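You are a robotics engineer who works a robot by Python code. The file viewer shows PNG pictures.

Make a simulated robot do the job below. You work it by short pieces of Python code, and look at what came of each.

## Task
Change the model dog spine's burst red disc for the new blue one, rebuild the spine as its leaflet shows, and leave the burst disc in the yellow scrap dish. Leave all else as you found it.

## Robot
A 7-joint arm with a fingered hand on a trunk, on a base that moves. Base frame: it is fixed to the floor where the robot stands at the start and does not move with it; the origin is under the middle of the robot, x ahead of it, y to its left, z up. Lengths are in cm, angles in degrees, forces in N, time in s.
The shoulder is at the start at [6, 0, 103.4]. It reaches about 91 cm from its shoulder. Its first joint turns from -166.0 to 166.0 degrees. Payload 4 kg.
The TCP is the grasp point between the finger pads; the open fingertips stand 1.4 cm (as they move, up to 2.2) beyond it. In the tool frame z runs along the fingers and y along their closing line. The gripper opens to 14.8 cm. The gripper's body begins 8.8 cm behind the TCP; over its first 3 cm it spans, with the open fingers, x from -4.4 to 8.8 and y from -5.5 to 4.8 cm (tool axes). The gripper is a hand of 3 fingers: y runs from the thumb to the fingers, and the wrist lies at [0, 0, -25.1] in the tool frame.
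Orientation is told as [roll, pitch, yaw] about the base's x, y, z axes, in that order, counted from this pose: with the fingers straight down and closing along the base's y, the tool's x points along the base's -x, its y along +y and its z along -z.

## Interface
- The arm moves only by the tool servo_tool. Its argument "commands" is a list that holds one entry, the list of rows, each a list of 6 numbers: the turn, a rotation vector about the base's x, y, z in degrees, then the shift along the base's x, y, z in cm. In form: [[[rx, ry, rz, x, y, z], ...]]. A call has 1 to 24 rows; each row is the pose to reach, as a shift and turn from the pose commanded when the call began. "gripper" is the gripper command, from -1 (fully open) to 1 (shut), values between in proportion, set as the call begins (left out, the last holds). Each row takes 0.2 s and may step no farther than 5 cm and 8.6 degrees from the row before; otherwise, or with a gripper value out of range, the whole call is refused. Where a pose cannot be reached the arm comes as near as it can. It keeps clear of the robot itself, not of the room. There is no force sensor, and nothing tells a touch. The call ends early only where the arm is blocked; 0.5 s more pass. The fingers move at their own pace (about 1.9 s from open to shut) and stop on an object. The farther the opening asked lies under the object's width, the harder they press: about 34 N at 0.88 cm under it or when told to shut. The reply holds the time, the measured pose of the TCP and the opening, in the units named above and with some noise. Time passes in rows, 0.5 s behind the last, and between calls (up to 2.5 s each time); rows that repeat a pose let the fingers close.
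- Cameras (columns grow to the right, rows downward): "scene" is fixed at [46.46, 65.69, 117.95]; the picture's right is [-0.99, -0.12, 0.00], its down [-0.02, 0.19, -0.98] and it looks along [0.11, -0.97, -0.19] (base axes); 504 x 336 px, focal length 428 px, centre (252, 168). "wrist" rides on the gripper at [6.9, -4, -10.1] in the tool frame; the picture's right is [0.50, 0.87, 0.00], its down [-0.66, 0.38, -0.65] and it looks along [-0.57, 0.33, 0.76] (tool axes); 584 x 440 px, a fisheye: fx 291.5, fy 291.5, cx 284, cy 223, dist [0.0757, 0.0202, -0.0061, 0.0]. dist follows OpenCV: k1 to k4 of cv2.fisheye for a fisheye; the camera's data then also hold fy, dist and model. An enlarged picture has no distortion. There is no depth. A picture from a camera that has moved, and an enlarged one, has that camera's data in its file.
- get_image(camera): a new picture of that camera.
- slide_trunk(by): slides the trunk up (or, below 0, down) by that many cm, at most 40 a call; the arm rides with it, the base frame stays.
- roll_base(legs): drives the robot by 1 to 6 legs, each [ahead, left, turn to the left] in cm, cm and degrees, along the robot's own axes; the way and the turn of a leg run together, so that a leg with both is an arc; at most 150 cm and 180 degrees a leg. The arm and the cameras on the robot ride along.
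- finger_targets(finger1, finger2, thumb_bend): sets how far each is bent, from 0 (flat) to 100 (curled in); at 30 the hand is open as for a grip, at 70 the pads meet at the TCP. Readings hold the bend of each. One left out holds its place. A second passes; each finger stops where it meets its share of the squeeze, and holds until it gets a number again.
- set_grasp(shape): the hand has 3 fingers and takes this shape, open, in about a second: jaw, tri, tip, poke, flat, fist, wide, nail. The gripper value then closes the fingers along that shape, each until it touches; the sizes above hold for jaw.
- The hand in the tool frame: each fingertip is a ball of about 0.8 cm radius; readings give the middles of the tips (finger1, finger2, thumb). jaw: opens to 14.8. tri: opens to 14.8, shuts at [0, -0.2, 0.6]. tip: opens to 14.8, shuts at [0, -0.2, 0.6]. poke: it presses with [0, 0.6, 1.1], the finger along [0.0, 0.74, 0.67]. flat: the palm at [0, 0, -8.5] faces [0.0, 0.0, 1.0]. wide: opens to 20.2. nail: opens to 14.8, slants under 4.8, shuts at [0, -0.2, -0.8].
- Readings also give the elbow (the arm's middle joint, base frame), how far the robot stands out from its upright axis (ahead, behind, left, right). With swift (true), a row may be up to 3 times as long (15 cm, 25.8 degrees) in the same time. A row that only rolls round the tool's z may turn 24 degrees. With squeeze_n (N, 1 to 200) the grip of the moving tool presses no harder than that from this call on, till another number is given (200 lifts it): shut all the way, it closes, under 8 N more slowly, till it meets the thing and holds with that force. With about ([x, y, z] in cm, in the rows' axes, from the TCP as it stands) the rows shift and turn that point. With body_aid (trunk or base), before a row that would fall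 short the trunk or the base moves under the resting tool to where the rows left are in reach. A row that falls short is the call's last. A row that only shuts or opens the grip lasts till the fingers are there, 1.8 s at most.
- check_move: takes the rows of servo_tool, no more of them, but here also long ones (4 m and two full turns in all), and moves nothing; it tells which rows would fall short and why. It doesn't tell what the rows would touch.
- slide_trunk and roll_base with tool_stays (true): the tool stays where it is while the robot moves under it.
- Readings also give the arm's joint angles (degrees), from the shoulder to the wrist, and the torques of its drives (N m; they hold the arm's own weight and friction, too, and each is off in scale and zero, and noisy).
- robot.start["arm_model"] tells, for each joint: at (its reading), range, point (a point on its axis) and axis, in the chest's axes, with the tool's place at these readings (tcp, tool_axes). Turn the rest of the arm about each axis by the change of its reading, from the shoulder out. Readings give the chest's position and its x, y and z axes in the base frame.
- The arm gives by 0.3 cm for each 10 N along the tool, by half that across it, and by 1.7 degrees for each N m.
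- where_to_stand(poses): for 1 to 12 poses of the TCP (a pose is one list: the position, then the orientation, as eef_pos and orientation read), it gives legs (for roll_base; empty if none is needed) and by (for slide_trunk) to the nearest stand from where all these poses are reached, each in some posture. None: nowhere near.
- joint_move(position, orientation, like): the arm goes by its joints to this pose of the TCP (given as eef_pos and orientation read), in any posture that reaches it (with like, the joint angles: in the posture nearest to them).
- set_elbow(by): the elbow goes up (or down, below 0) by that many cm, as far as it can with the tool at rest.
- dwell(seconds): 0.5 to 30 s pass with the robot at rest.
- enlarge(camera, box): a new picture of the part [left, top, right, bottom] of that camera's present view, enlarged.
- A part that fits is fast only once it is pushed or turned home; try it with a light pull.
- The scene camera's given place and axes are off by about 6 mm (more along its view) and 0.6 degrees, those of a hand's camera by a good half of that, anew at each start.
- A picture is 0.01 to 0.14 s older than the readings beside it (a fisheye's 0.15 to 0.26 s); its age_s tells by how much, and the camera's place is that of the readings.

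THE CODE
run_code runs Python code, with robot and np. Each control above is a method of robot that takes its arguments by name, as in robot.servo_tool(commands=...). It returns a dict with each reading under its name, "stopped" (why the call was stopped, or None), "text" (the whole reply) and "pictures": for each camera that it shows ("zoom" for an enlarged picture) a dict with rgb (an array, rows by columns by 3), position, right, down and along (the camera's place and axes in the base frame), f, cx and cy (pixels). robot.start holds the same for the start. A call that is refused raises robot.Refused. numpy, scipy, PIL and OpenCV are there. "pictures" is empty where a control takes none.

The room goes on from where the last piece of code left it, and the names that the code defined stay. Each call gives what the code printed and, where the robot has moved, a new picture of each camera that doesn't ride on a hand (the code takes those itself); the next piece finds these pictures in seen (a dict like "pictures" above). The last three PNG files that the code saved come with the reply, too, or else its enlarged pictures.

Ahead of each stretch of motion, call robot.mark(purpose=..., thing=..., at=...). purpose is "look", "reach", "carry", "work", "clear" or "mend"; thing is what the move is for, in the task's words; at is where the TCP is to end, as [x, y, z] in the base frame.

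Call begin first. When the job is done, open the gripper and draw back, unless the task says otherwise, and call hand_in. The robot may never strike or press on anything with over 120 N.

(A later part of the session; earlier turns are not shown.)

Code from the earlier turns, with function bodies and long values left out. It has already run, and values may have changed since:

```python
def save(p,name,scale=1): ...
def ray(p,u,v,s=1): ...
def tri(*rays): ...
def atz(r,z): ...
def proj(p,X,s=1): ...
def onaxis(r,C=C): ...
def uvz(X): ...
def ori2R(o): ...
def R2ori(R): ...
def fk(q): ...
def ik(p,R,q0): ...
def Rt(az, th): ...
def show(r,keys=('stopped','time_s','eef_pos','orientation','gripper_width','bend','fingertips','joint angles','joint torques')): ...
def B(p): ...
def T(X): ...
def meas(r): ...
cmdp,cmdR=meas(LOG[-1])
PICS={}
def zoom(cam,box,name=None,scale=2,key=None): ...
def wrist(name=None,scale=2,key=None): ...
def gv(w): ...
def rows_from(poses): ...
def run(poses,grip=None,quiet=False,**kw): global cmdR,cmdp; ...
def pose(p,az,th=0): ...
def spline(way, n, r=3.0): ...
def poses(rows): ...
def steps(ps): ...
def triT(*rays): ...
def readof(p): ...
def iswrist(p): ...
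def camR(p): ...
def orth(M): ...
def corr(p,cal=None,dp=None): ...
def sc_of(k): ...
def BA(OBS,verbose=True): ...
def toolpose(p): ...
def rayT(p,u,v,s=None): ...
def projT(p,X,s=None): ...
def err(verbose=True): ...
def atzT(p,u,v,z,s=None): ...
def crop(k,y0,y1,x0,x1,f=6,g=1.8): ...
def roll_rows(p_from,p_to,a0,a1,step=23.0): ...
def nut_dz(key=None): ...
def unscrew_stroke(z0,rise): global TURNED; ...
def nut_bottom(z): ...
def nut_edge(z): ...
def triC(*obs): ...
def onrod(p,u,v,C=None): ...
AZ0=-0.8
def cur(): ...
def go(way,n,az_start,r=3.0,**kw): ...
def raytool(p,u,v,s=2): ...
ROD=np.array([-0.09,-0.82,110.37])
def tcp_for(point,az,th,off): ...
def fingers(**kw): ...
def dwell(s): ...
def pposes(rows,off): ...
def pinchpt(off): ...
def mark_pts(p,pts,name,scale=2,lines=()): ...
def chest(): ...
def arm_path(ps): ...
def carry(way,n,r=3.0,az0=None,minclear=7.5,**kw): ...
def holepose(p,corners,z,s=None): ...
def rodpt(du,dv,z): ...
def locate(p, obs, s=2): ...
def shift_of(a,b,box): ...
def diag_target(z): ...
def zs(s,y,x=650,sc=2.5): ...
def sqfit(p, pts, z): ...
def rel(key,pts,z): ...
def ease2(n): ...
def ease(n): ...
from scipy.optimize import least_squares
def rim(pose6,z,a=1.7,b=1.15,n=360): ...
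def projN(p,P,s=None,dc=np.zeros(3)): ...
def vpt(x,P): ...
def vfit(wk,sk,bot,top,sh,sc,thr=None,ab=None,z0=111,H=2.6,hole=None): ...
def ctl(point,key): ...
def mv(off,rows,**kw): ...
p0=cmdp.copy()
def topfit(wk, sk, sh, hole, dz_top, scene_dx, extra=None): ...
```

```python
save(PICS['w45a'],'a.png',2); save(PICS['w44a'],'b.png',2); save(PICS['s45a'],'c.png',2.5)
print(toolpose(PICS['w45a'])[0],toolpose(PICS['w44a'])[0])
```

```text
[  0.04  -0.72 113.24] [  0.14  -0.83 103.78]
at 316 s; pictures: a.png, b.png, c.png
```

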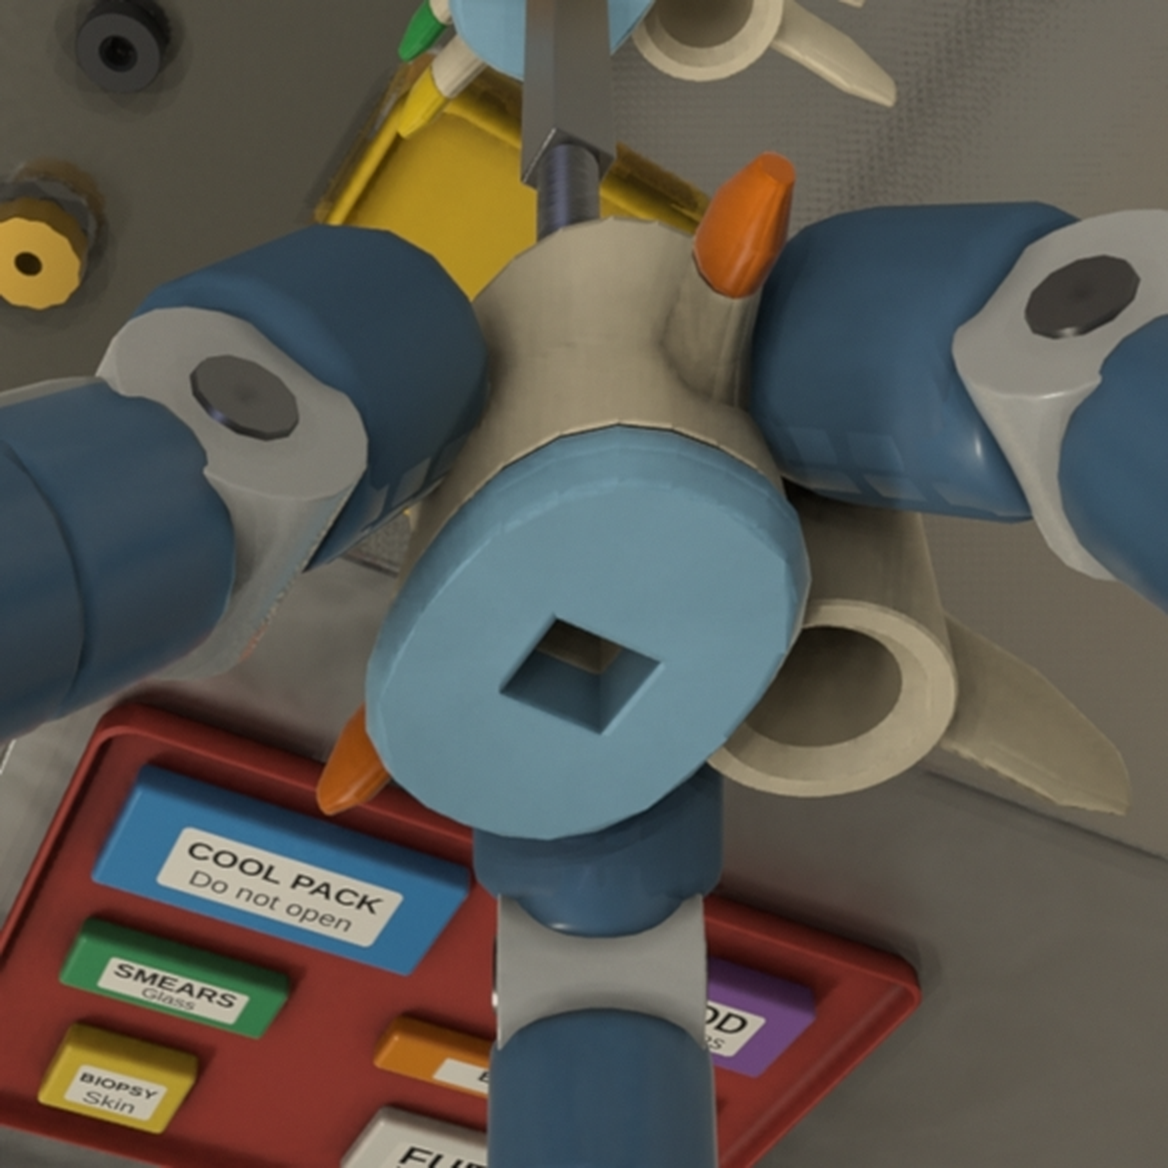

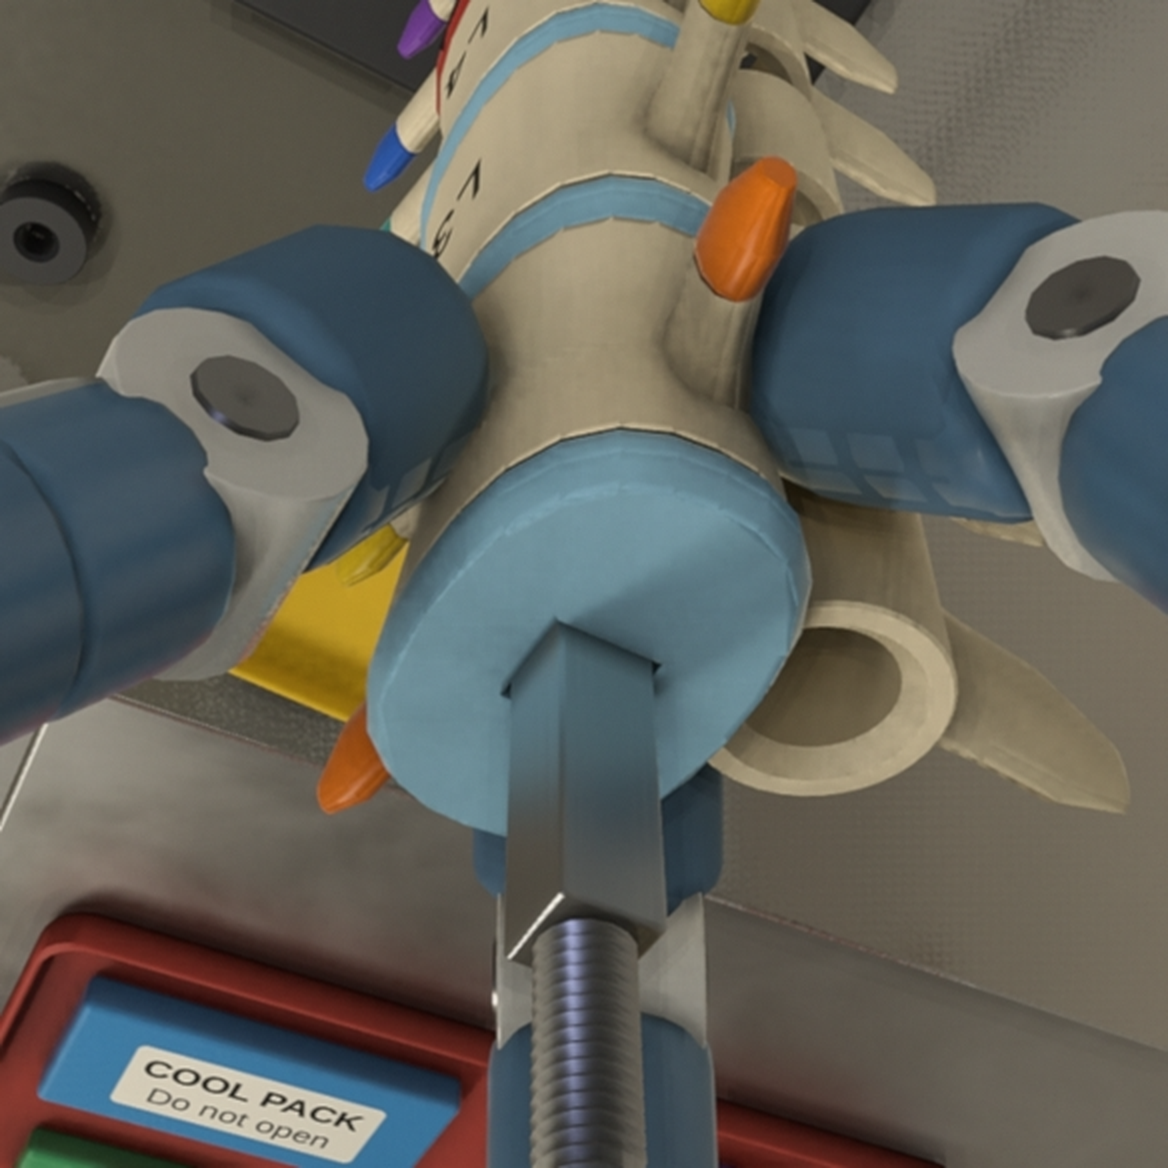

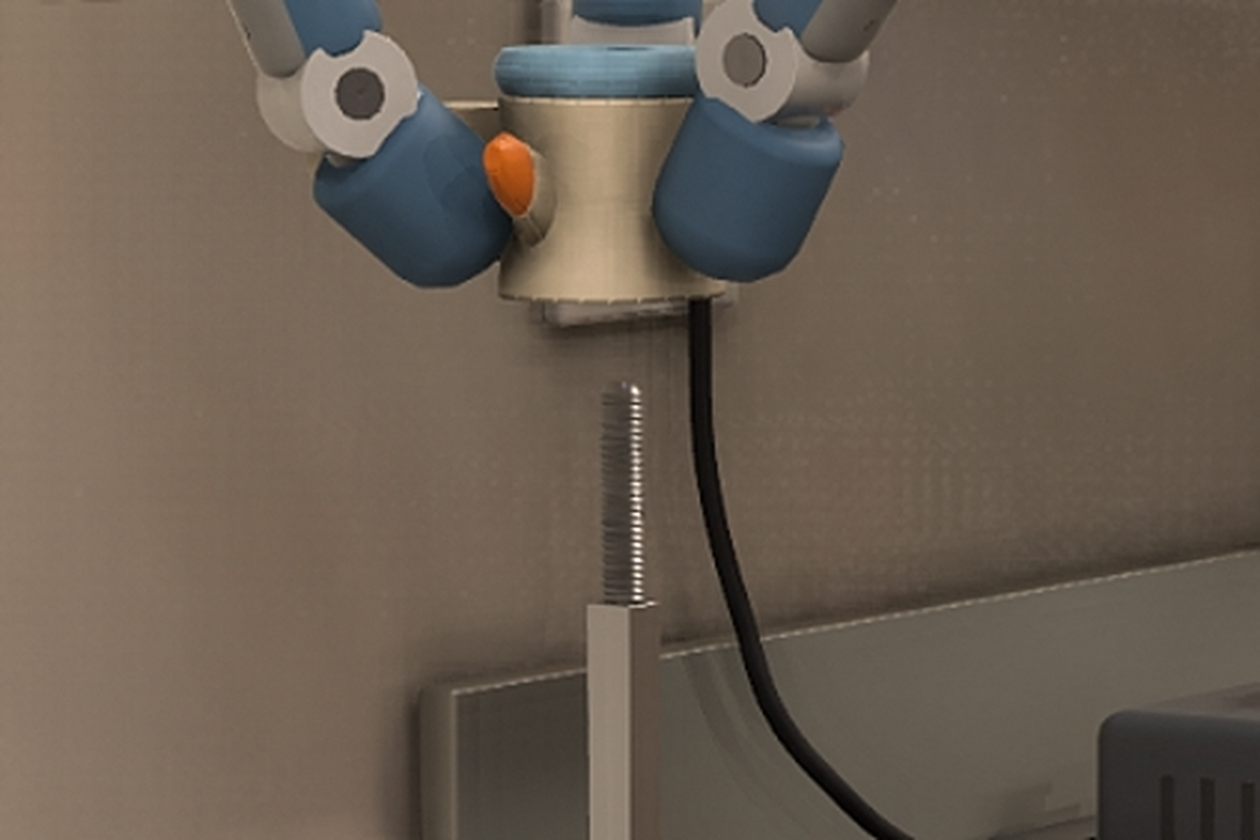

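```python
topfit('w44a',None,{(-1,1):(562,893),(1,1):(665,930),(-1,-1):(509,958)},{(-1,1):(556,618),(1,1):(663,665),(-1,-1):(501,692)},105.2-110.37,0)
topfit('w45a',None,{(-1,1):(555,130),(1,1):(613,157),(-1,-1):(523,182)},{(-1,1):(554,613),(1,1):(664,663),(1,-1):(602,735),(-1,-1):(499,690)},4.32,-0.12)
def intool(key,uv,ztool):
    o,d=raytool(PICS[key],*uv); return o+d*(ztool-o[2])/d[2]
print(intool('w44a',(582,678),-(105.2-103.8)), intool('w45a',(581,676),-(105.2-103.8)))
print(intool('o3',(567.5,939.5),-(83.27-81.68)),intool('o2',(601.5,741),-(83.27-81.68)))
```

```text
hole - rod [ 0.02 -0.05] yaw -1.3 dc [-0.11  0.03 -0.01] rms 0.74 scene res 0.011 sd [0.01 0.02 1.02]
hole - rod [-0.04  0.18] yaw -0.8 dc [ 0.01  0.   -0.12] rms 1.0 scene res 0.052 sd [0.02 0.03 0.77]
[-0.07 -0.15 -1.4 ] [-0.06 -0.17 -1.4 ]
[-0.03 -0.02 -1.59] [ 0.05 -0.05 -1.59]
at 316 s; pictures: none, as the robot has not moved
```

```python
p0=cmdp.copy()
r=run([pose(p0+[a,0,b],AZ0,0) for a,b in [(-0.06,-0.15),(-0.11,-0.38),(-0.12,-0.46),(-0.12,-0.47)]])
err()
zoom('wrist',[215,110,375,270],'b.png',2,'o4')
zoom('scene',[190,88,242,123],'c.png',2.5,'o4s')
```

```text
stopped None t 317.2 tcp [ -0.28  -0.51 112.03] err [-0.12  0.11  0.1 ] rot err [-0.1  0.1 -0.1] w 2.34
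   bend [63.0, 63.0, 65.0] tips [[1.79, 1.07, 0.44], [-1.89, 1.1, 0.6], [0.01, -1.67, 0.53]] q [15.9, 24.0, 20.4, 65.8, -8.3, 91.5, 3.2] tau [0.42, -13.81, 1.23, -6.79, 0.04, 0.05, -0.03] chest z 103.4
true tcp [ -0.3   -0.84 112.13] minus cmd [-0.14 -0.22  0.2 ] rot [-0.07  0.02  0.  ]
at 317 s; pictures: scene, b.png, c.png
```

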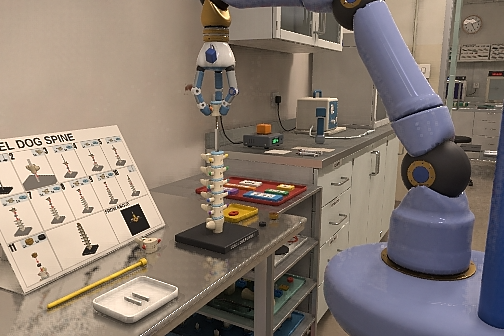

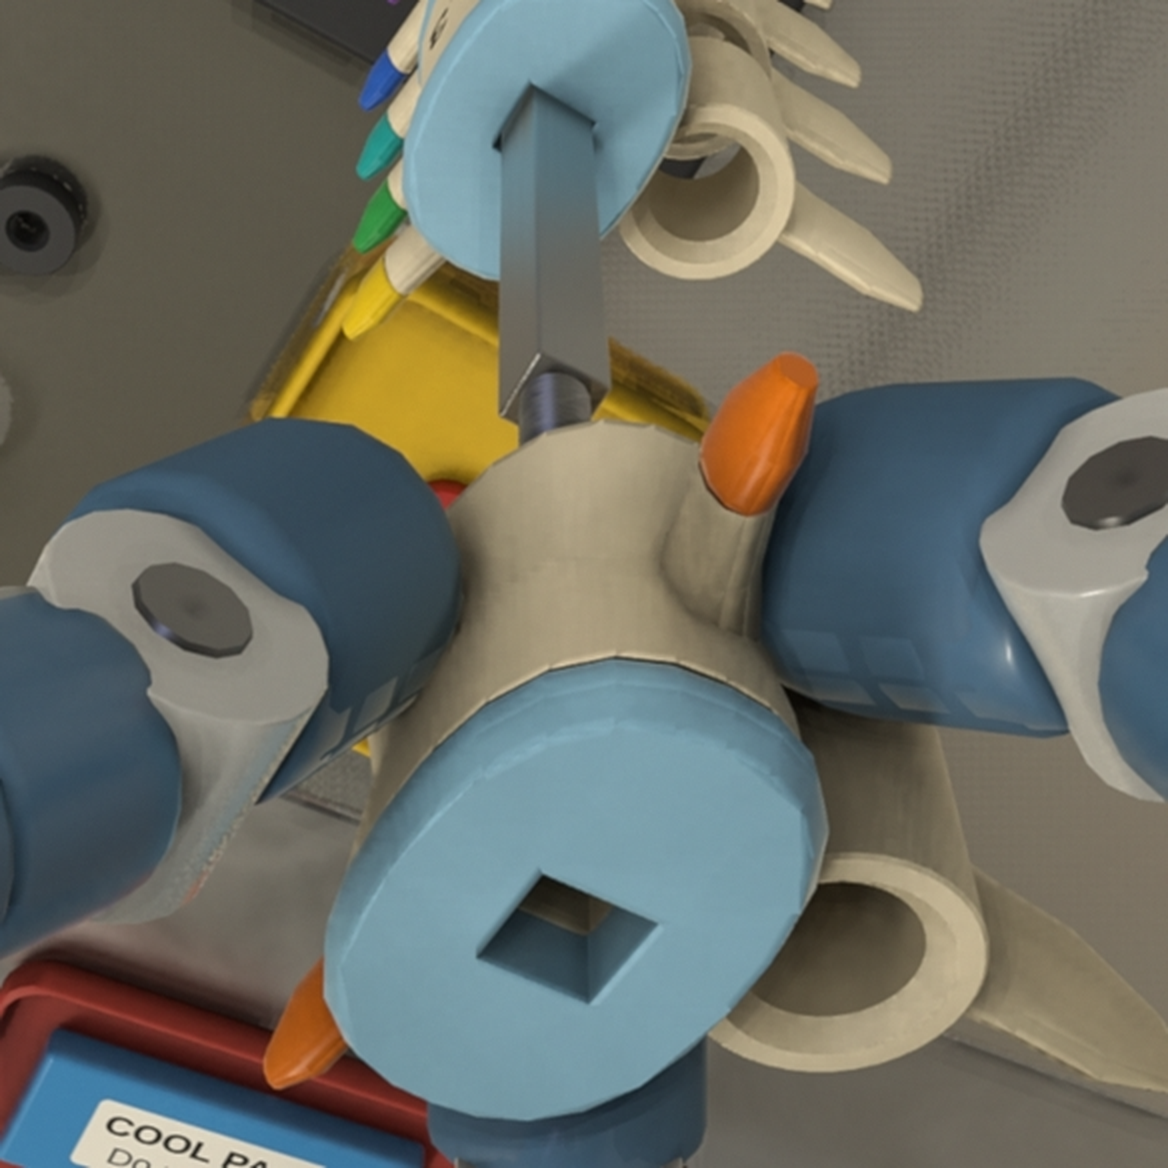

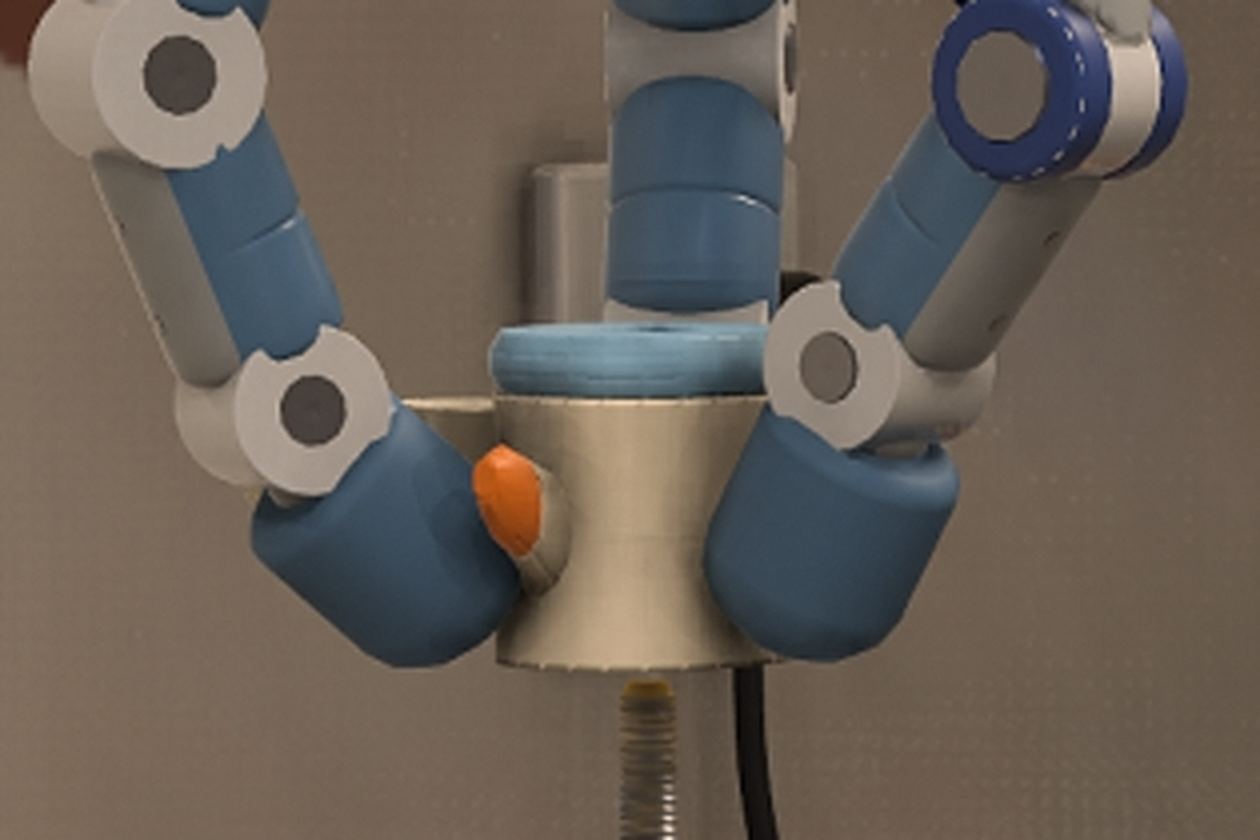

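```python
y=topfit('o4','o4s',{(-1,1):(541,352),(1,1):(611,389),(-1,-1):(499,414)},{(-1,1):(541,871),(1,1):(659,923),(1,-1):(591,1004),(-1,-1):(476,956)},(680-328)/104,(646-648)/104,extra=(102.0,{(-1,1):(532,83),(1,1):(596,122),(-1,-1):(494,144)}))
```

```text
hole - rod [-0.04  0.02] yaw -0.6 dc [ 0.18 -0.02 -0.07] rms 0.65 scene res 0.04 sd [0.02 0.03 0.69]
at 317 s; pictures: none, as the robot has not moved
```

```python
p0=cmdp.copy()
r=run([pose(p0+[0.03,0,b],AZ0,0) for b in (-0.15,-0.35,-0.7,-1.2,-1.8,-2.3,-2.65,-2.85,-2.94,-2.95)])
err()
zoom('wrist',[215,110,375,270],'b.png',2,'o5')
zoom('scene',[190,98,242,133],'c.png',2.5,'o5s')
```

```text
stopped None t 319.3 tcp [ -0.04  -0.6  109.08] err [0.09 0.02 0.1 ] rot err [-0.1  0.1 -0.1] w 2.34
   bend [63.0, 63.0, 65.0] tips [[1.79, 1.07, 0.44], [-1.89, 1.1, 0.6], [0.01, -1.67, 0.53]] q [16.3, 23.8, 20.1, 71.5, -8.1, 86.1, 3.4] tau [0.26, -14.01, 1.35, -6.62, 0.08, 0.03, -0.01] chest z 103.4
true tcp [ -0.15  -0.81 109.04] minus cmd [-0.02 -0.19  0.06] rot [-0.11  0.02 -0.12]
at 319 s; pictures: scene, b.png, c.png
```

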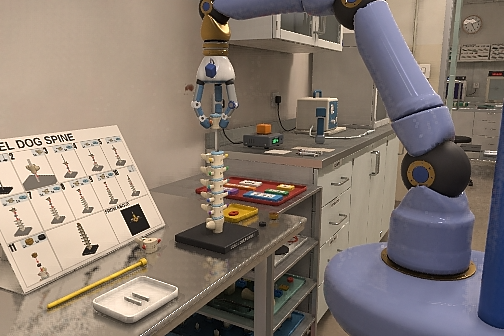

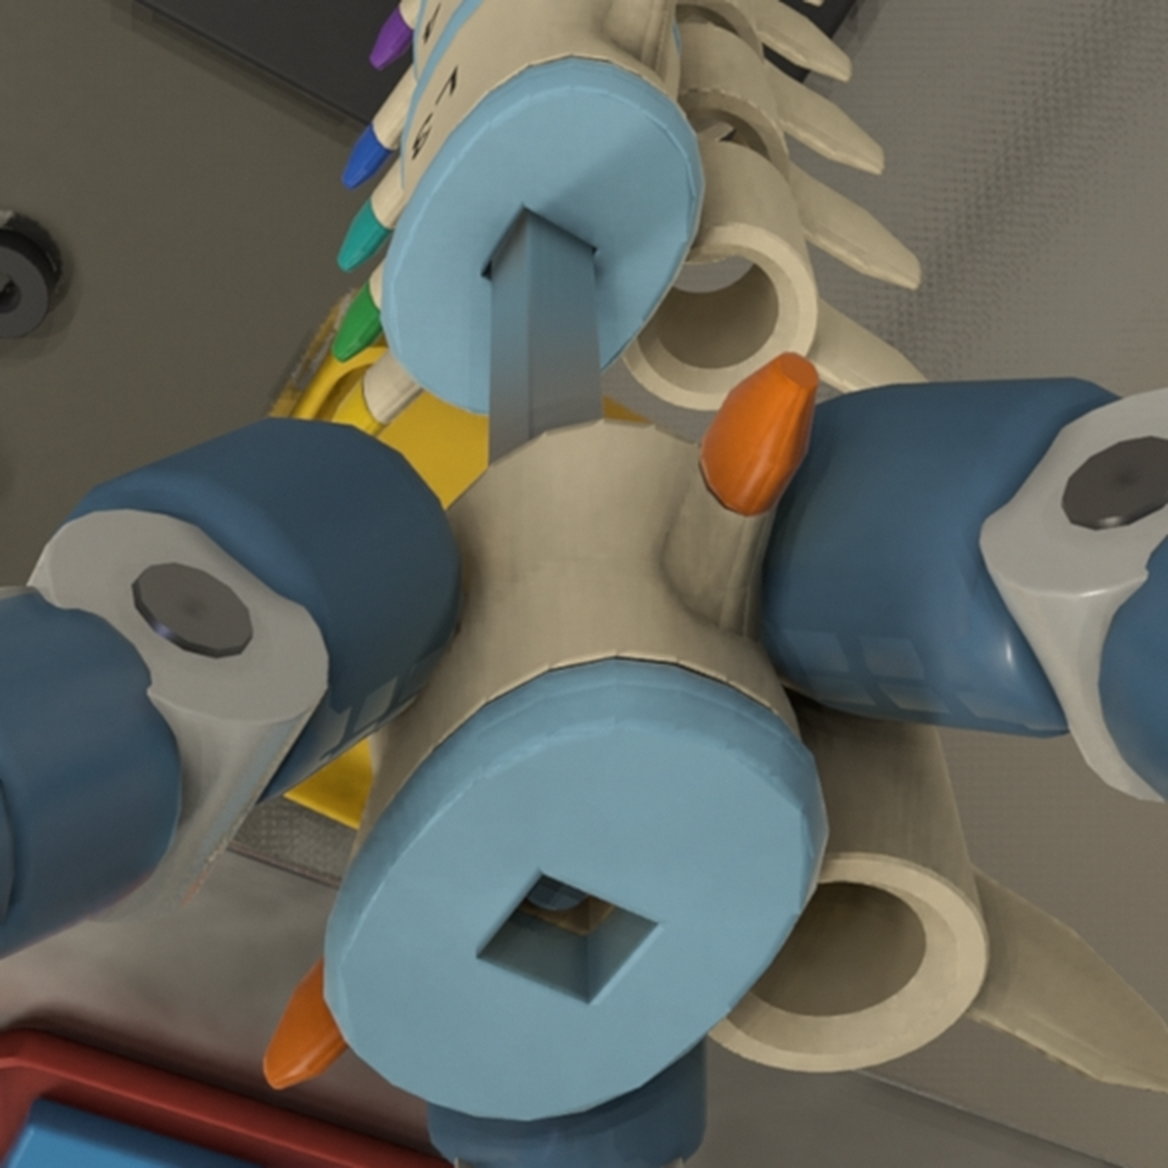

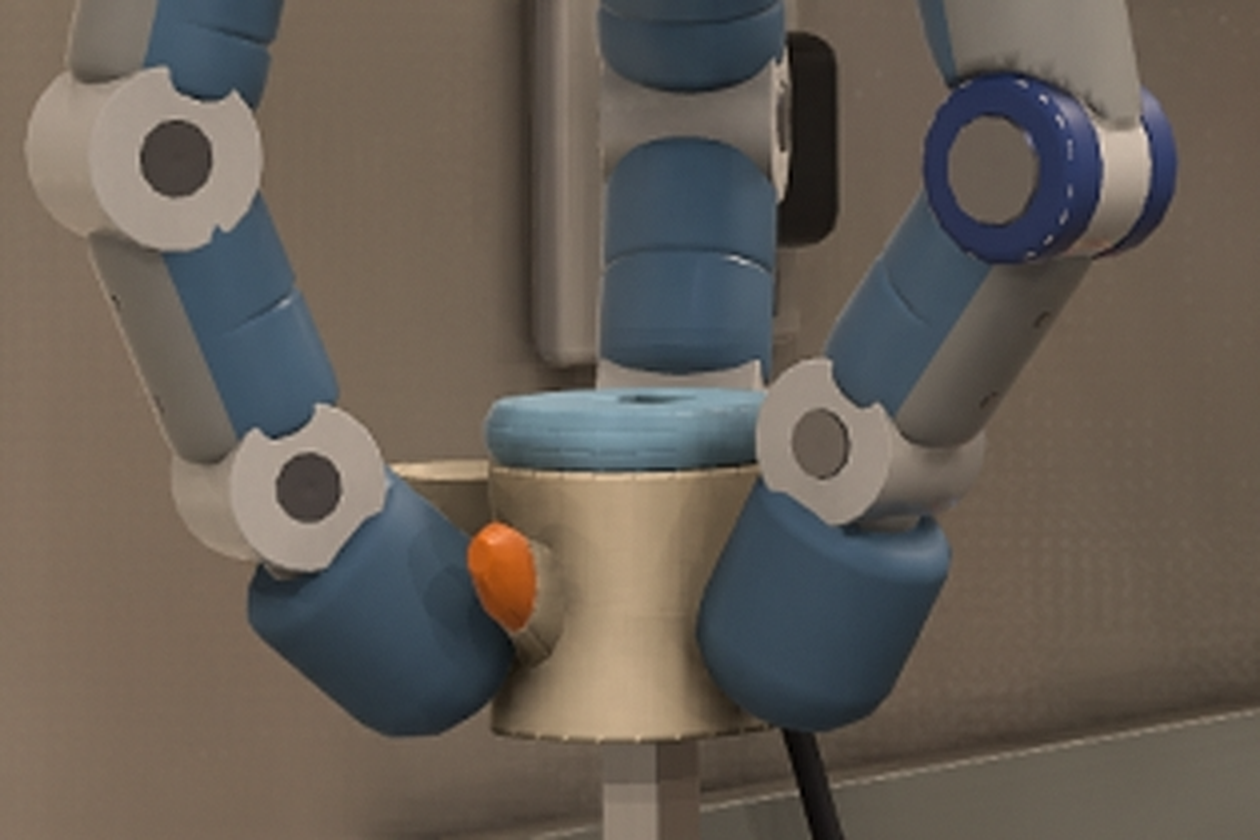

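```python
p0=cmdp.copy()
r=run([pose(p0+[-0.05,-0.01,0],AZ0,0)]+[pose(p0+[-0.07,-0.02,b],AZ0,0) for b in (-0.06,-0.2,-0.45,-0.8,-1.1,-1.25,-1.28)])
err()
zoom('wrist',[215,110,375,270],'b.png',2,'o6')
zoom('scene',[190,102,242,137],'c.png',2.5,'o6s')
```

```text
stopped None t 321.2 tcp [ -0.25  -0.65 107.78] err [-0.05 -0.01  0.08] rot err [-0.1  0.1 -0.1] w 2.34
   bend [63.0, 63.0, 65.0] tips [[1.79, 1.07, 0.44], [-1.89, 1.1, 0.6], [0.01, -1.67, 0.53]] q [16.5, 23.5, 20.0, 74.1, -8.0, 83.7, 3.4] tau [0.79, -13.99, 1.14, -6.44, 0.09, -0.09, -0.06] chest z 103.4
true tcp [ -0.11  -0.84 107.95] minus cmd [ 0.09 -0.2   0.25] rot [-0.11  0.   -0.02]
at 321 s; pictures: scene, b.png, c.png
```

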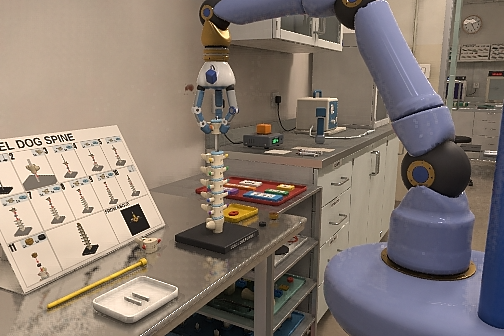

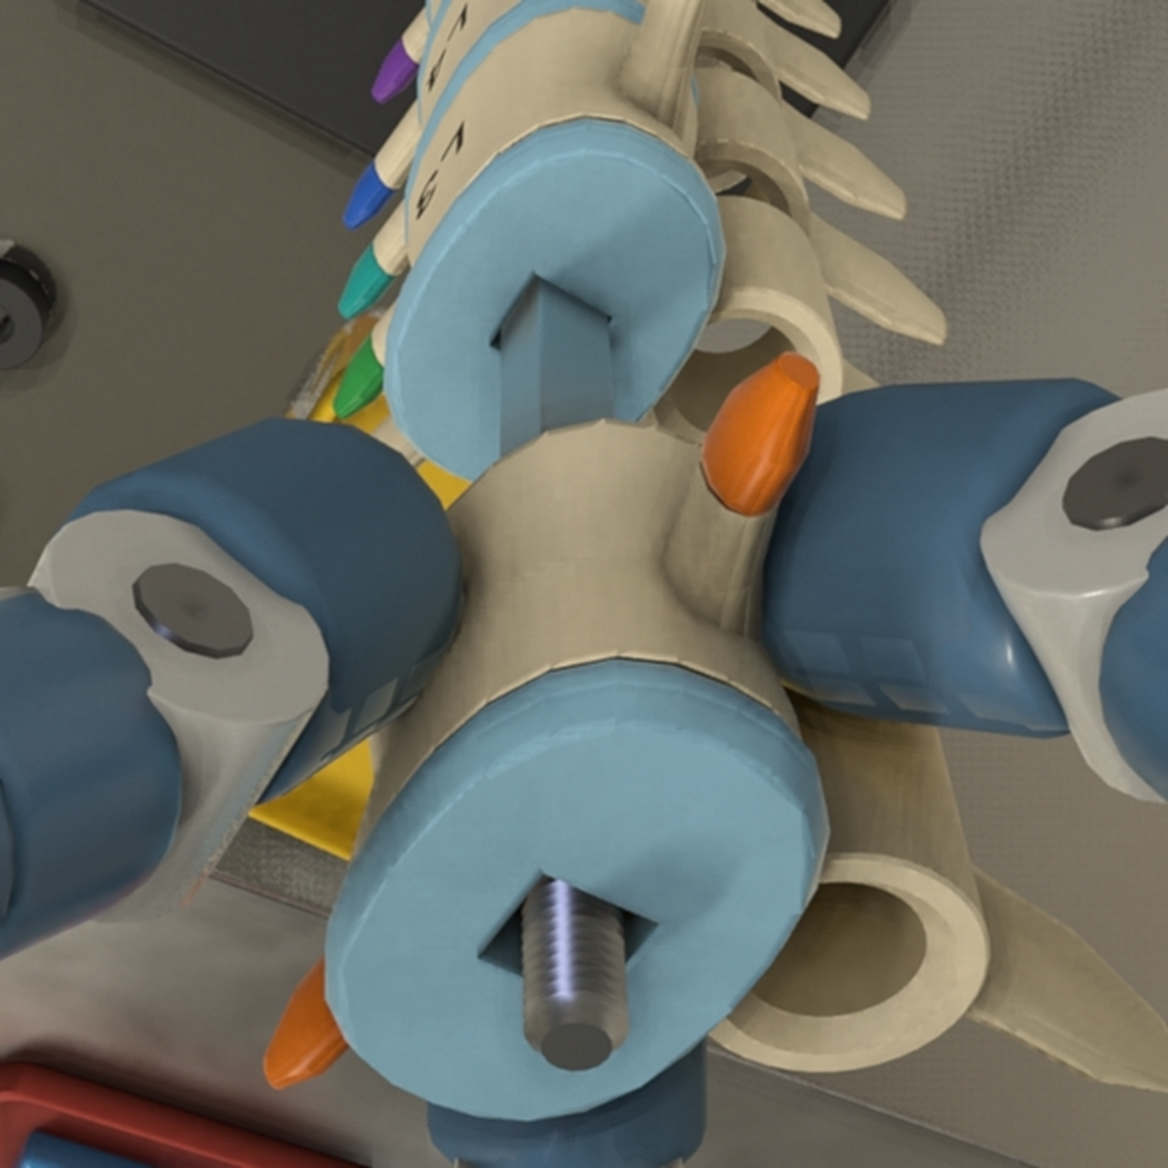

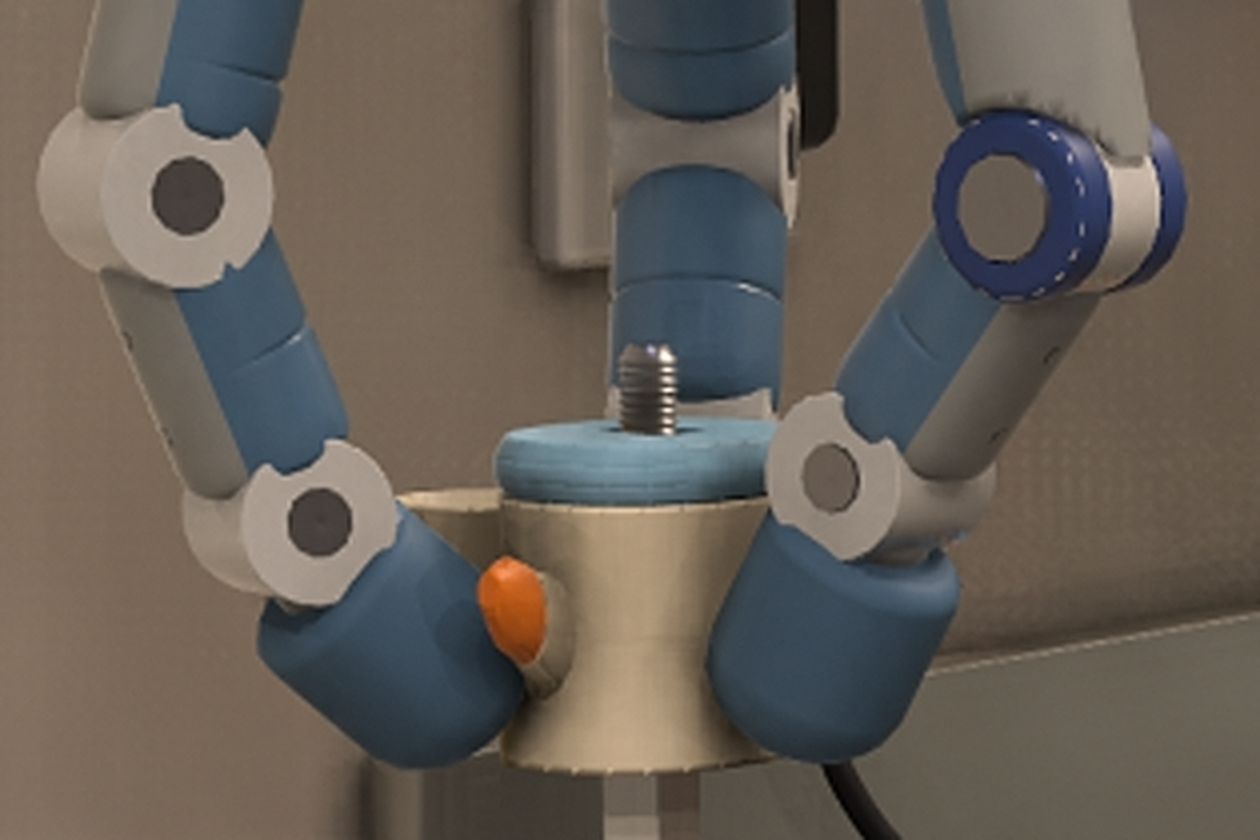

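```python
p0=cmdp.copy()
r=run([pose(p0+np.array([0.02,0,-4.25])*s,AZ0,0) for s in ease(11)])
err()
zoom('wrist',[215,110,375,270],'b.png',2,'o7')
zoom('scene',[190,120,242,155],'c.png',2.5,'o7s')
```

```text
stopped None t 323.4 tcp [ -0.31  -0.66 103.48] err [-0.13 -0.02  0.03] rot err [-0.1  0.1 -0.1] w 2.28
   bend [63.0, 62.0, 66.0] tips [[1.8, 0.98, 0.48], [-1.89, 1.1, 0.6], [0.01, -1.67, 0.53]] q [18.2, 24.5, 21.9, 80.4, -9.2, 76.9, 4.5] tau [0.35, -14.11, 1.38, -6.69, 0.04, -0.19, -0.01] chest z 103.34
true tcp [ -0.14  -0.8  103.68] minus cmd [ 0.04 -0.16  0.23] rot [-0.11  0.11  0.02]
at 323 s; pictures: scene, b.png, c.png
```

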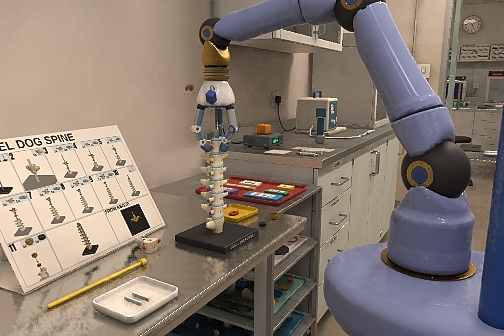

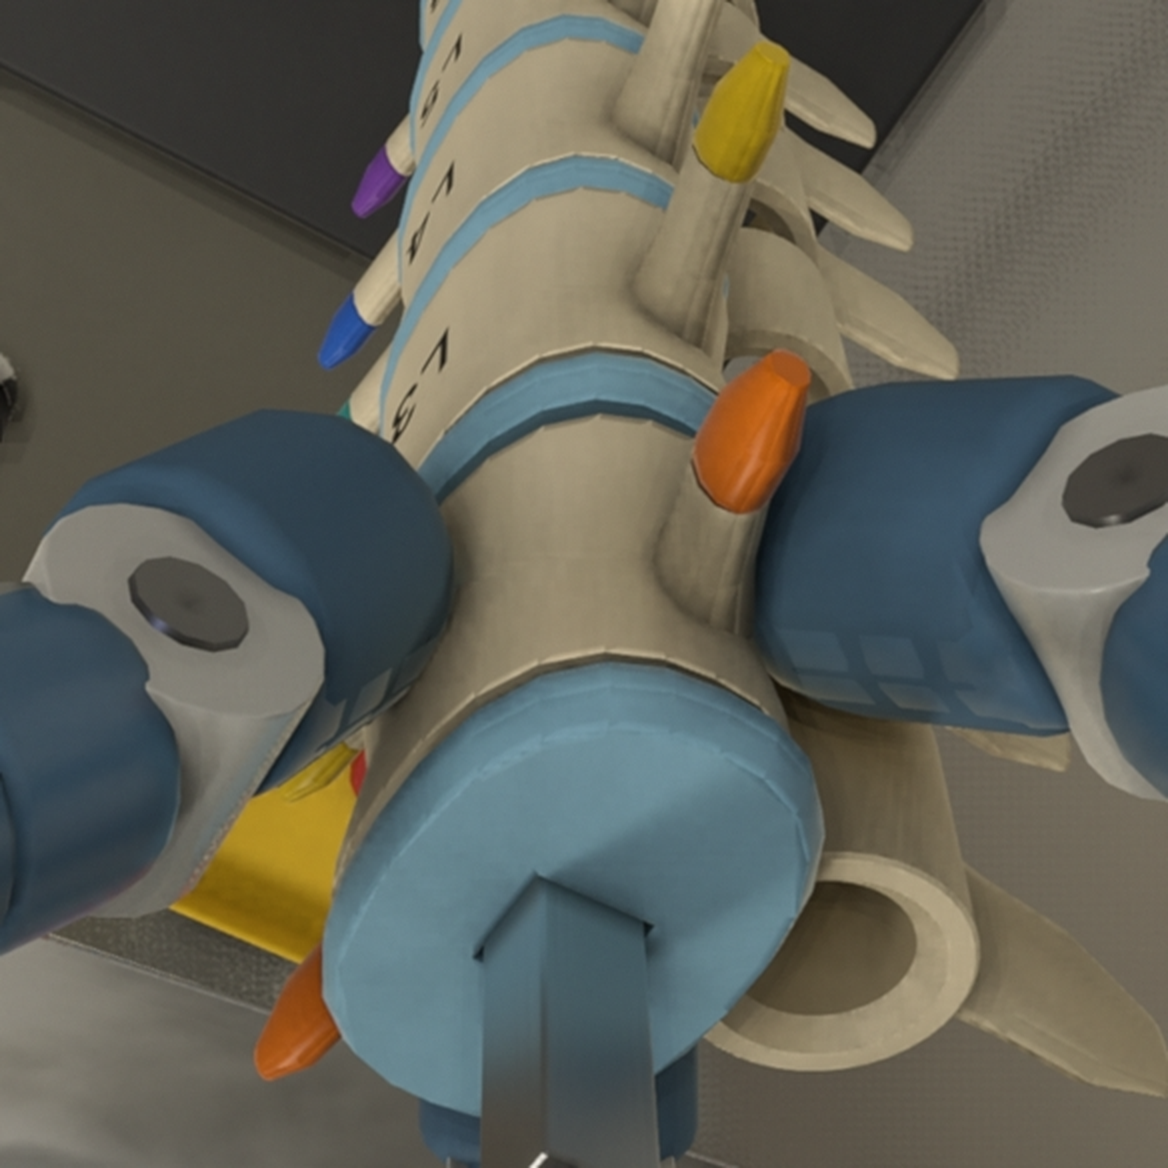

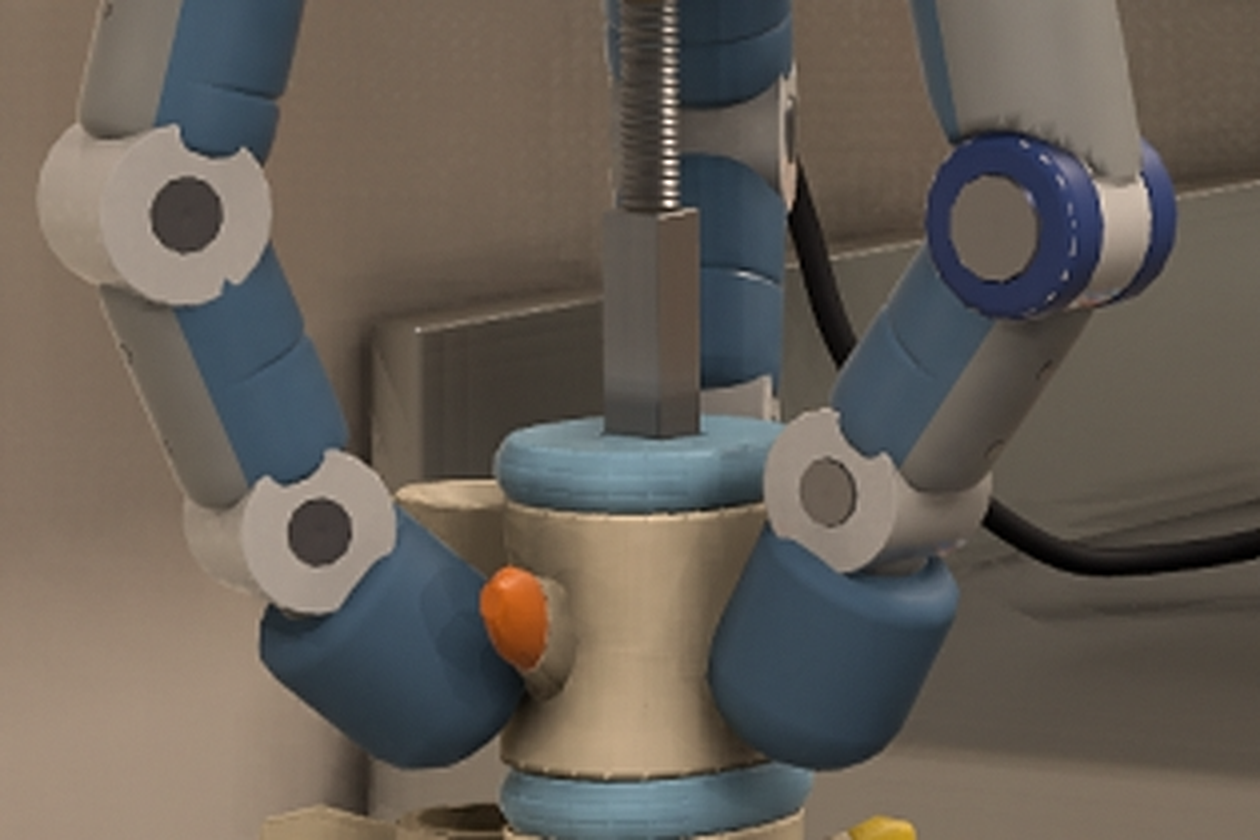

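```python
robot.mark(purpose='clear',thing='vertebra L2',at=B(cmdp+[0,0,5]).tolist())
r=run([pose(cmdp,AZ0,0)],grip=gv(4.6),quiet=True)
g=np.array([8.38,14.2,81.62]); A1=-1.5
robot.mark(purpose='reach',thing='vertebra L1',at=B(g).tolist())
p0=cmdp.copy()
r=carry([[p0[0],p0[1],109.5,AZ0,0],[g[0],g[1],107,A1,0],[g[0],g[1],85.0,A1,0]],22,r=[2,7],minclear=3)
err()
zoom('wrist',[190,90,390,290],'b.png',2,'p0')
zoom('scene',[182,108,252,155],'c.png',2,'p0s')
```

```text
steps (np.float64(2.44), np.float64(0.1)) clear 2.5 q end [ -2.  52.  20.  67. -17.  64.  23.] every row is in reach
Traceback (most recent call last):
  File "code139", line 6, in <module>
    r=carry([[p0[0],p0[1],109.5,AZ0,0],[g[0],g[1],107,A1,0],[g[0],g[1],85.0,A1,0]],22,r=[2,7],minclear=3)
  File "code59", line 23, in carry
    assert st[0]<=5 and st[1]<=8.6 and cl>=minclear and 'every row' in cm
           ^^^^^^^^^^^^^^^^^^^^^^^^^^^^^^^^^^^^^^^^^^^^^^^^^^^^^^^^^^^^^^
AssertionError
at 325 s; pictures: scene
```

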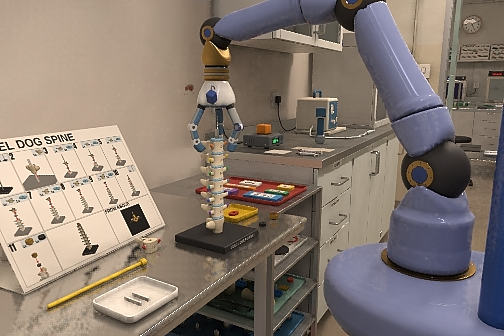

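```python
way=[[p0[0],p0[1],109.5,AZ0,0],[g[0],g[1],107,A1,0],[g[0],g[1],85.0,A1,0]]
ps=poses(spline([[*cmdp,AZ0,0]]+way,22,r=[2,7])); print([round(a,1) for a,_ in arm_path(ps)])
```

```text
[np.float64(2.5), np.float64(3.7), np.float64(5.6), np.float64(7.7), np.float64(8.3), np.float64(9.2), np.float64(10.7), np.float64(12.4), np.float64(14.2), np.float64(15.6), np.float64(16.6), np.float64(17.1), np.float64(17.3), np.float64(17.1), np.float64(15.9), np.float64(14.7), np.float64(13.7), np.float64(12.9), np.float64(12.4), np.float64(12.2), np.float64(12.1), np.float64(12.1)]
at 325 s; pictures: none, as the robot has not moved
```

```python
r=carry(way,22,r=[2,7],minclear=2)
err()
zoom('wrist',[190,90,390,290],'b.png',2,'p0')
zoom('scene',[182,108,252,155],'c.png',2,'p0s')
```

```text
steps (np.float64(2.44), np.float64(0.1)) clear 2.5 q end [ -2.  52.  20.  67. -17.  64.  23.] every row is in reach
stopped None t 329.4 tcp [ 8.38 14.35 85.16] err [-0.    0.15  0.16] rot err [0.  0.  0.2] w 6.31
   bend [53.0, 53.0, 53.0] tips [[3.38, 1.95, 0.64], [-3.41, 2.03, 0.6], [0.0, -3.98, 0.62]] q [-1.8, 51.9, 19.6, 67.0, -17.1, 63.9, 23.0] tau [0.79, -18.69, 2.04, -5.99, 0.05, -0.06, -0.06] chest z 103.34
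true tcp [ 8.41 14.15 85.25] minus cmd [ 0.03 -0.05  0.25] rot [-0.03  0.07  0.17]
at 329 s; pictures: scene, b.png, c.png
```

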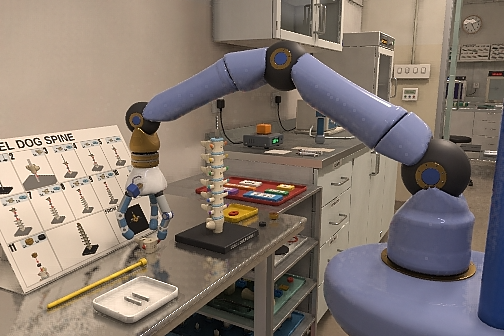

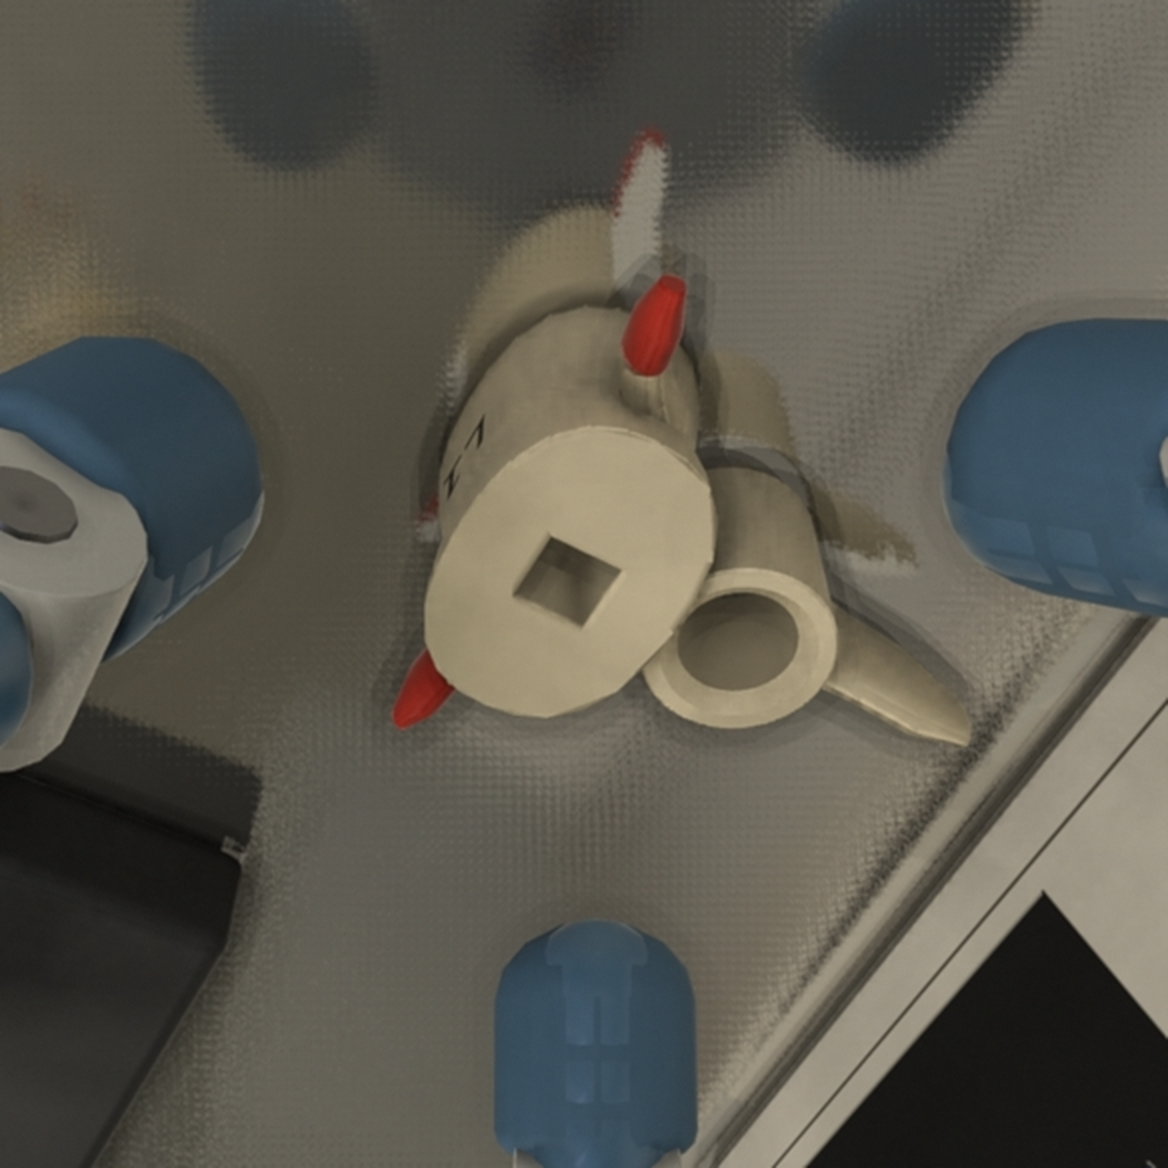

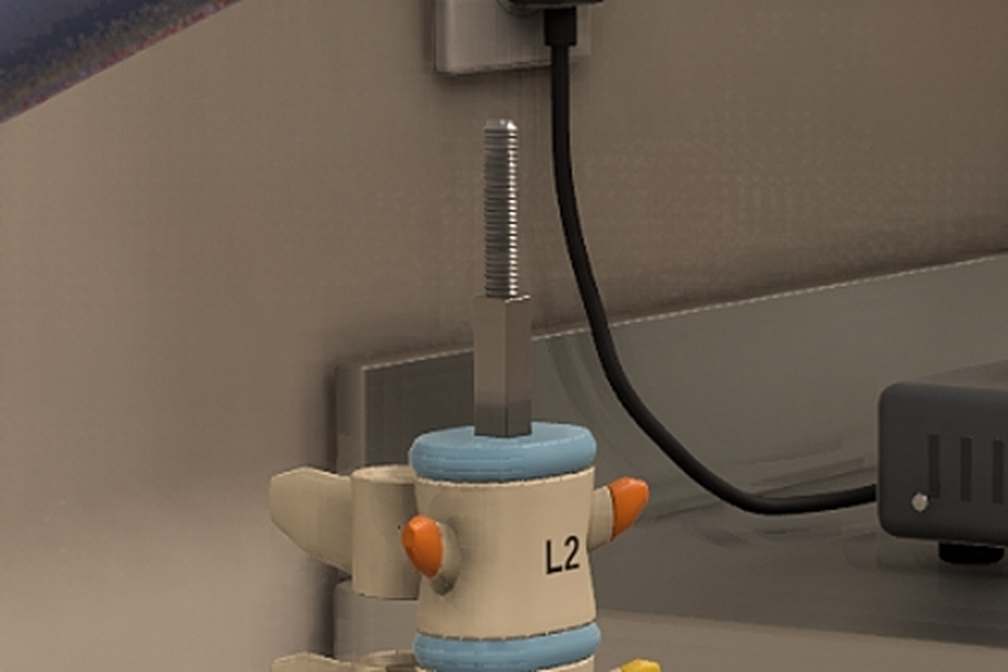

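```python
h=sqfit(PICS['p0'],{(-1,1):(551,534),(1,1):(624,571),(1,-1):(583,629),(-1,-1):(512,593)},82.67); tp=toolpose(PICS['p0'])[0]; print(h,tp)
d=h[0]+np.array([0.05,-0.08])-tp[:2]+np.array([0.1,0.03]); print(d)
assert np.abs(d).max()<0.5
p0=cmdp.copy(); g=np.r_[p0[:2]+d,81.6]
r=run([pose(np.r_[p0[:2]+(g-p0)[:2]*min(1,2*s),p0[2]+(g-p0)[2]*s],A1,0) for s in list(ease(7))])
err()
zoom('wrist',[190,110,390,310],'a.png',2,'p1')
```

```text
(array([ 8.31, 13.84]), -2.0, 0.792) [ 8.41 14.15 85.25]
[ 0.04 -0.37]
stopped None t 331.1 tcp [ 8.56 13.84 81.66] err [0.13 0.01 0.06] rot err [-0.  -0.1  0.1] w 6.31
   bend [53.0, 53.0, 53.0] tips [[3.38, 1.95, 0.64], [-3.41, 2.03, 0.6], [0.0, -3.98, 0.62]] q [-1.7, 54.5, 18.7, 68.3, -17.6, 59.9, 22.9] tau [0.29, -18.64, 1.99, -6.02, 0.05, 0.0, -0.03] chest z 103.33
true tcp [ 8.35 13.67 81.83] minus cmd [-0.08 -0.17  0.23] rot [-0.04  0.04  0.15]
at 331 s; pictures: scene, a.png
```

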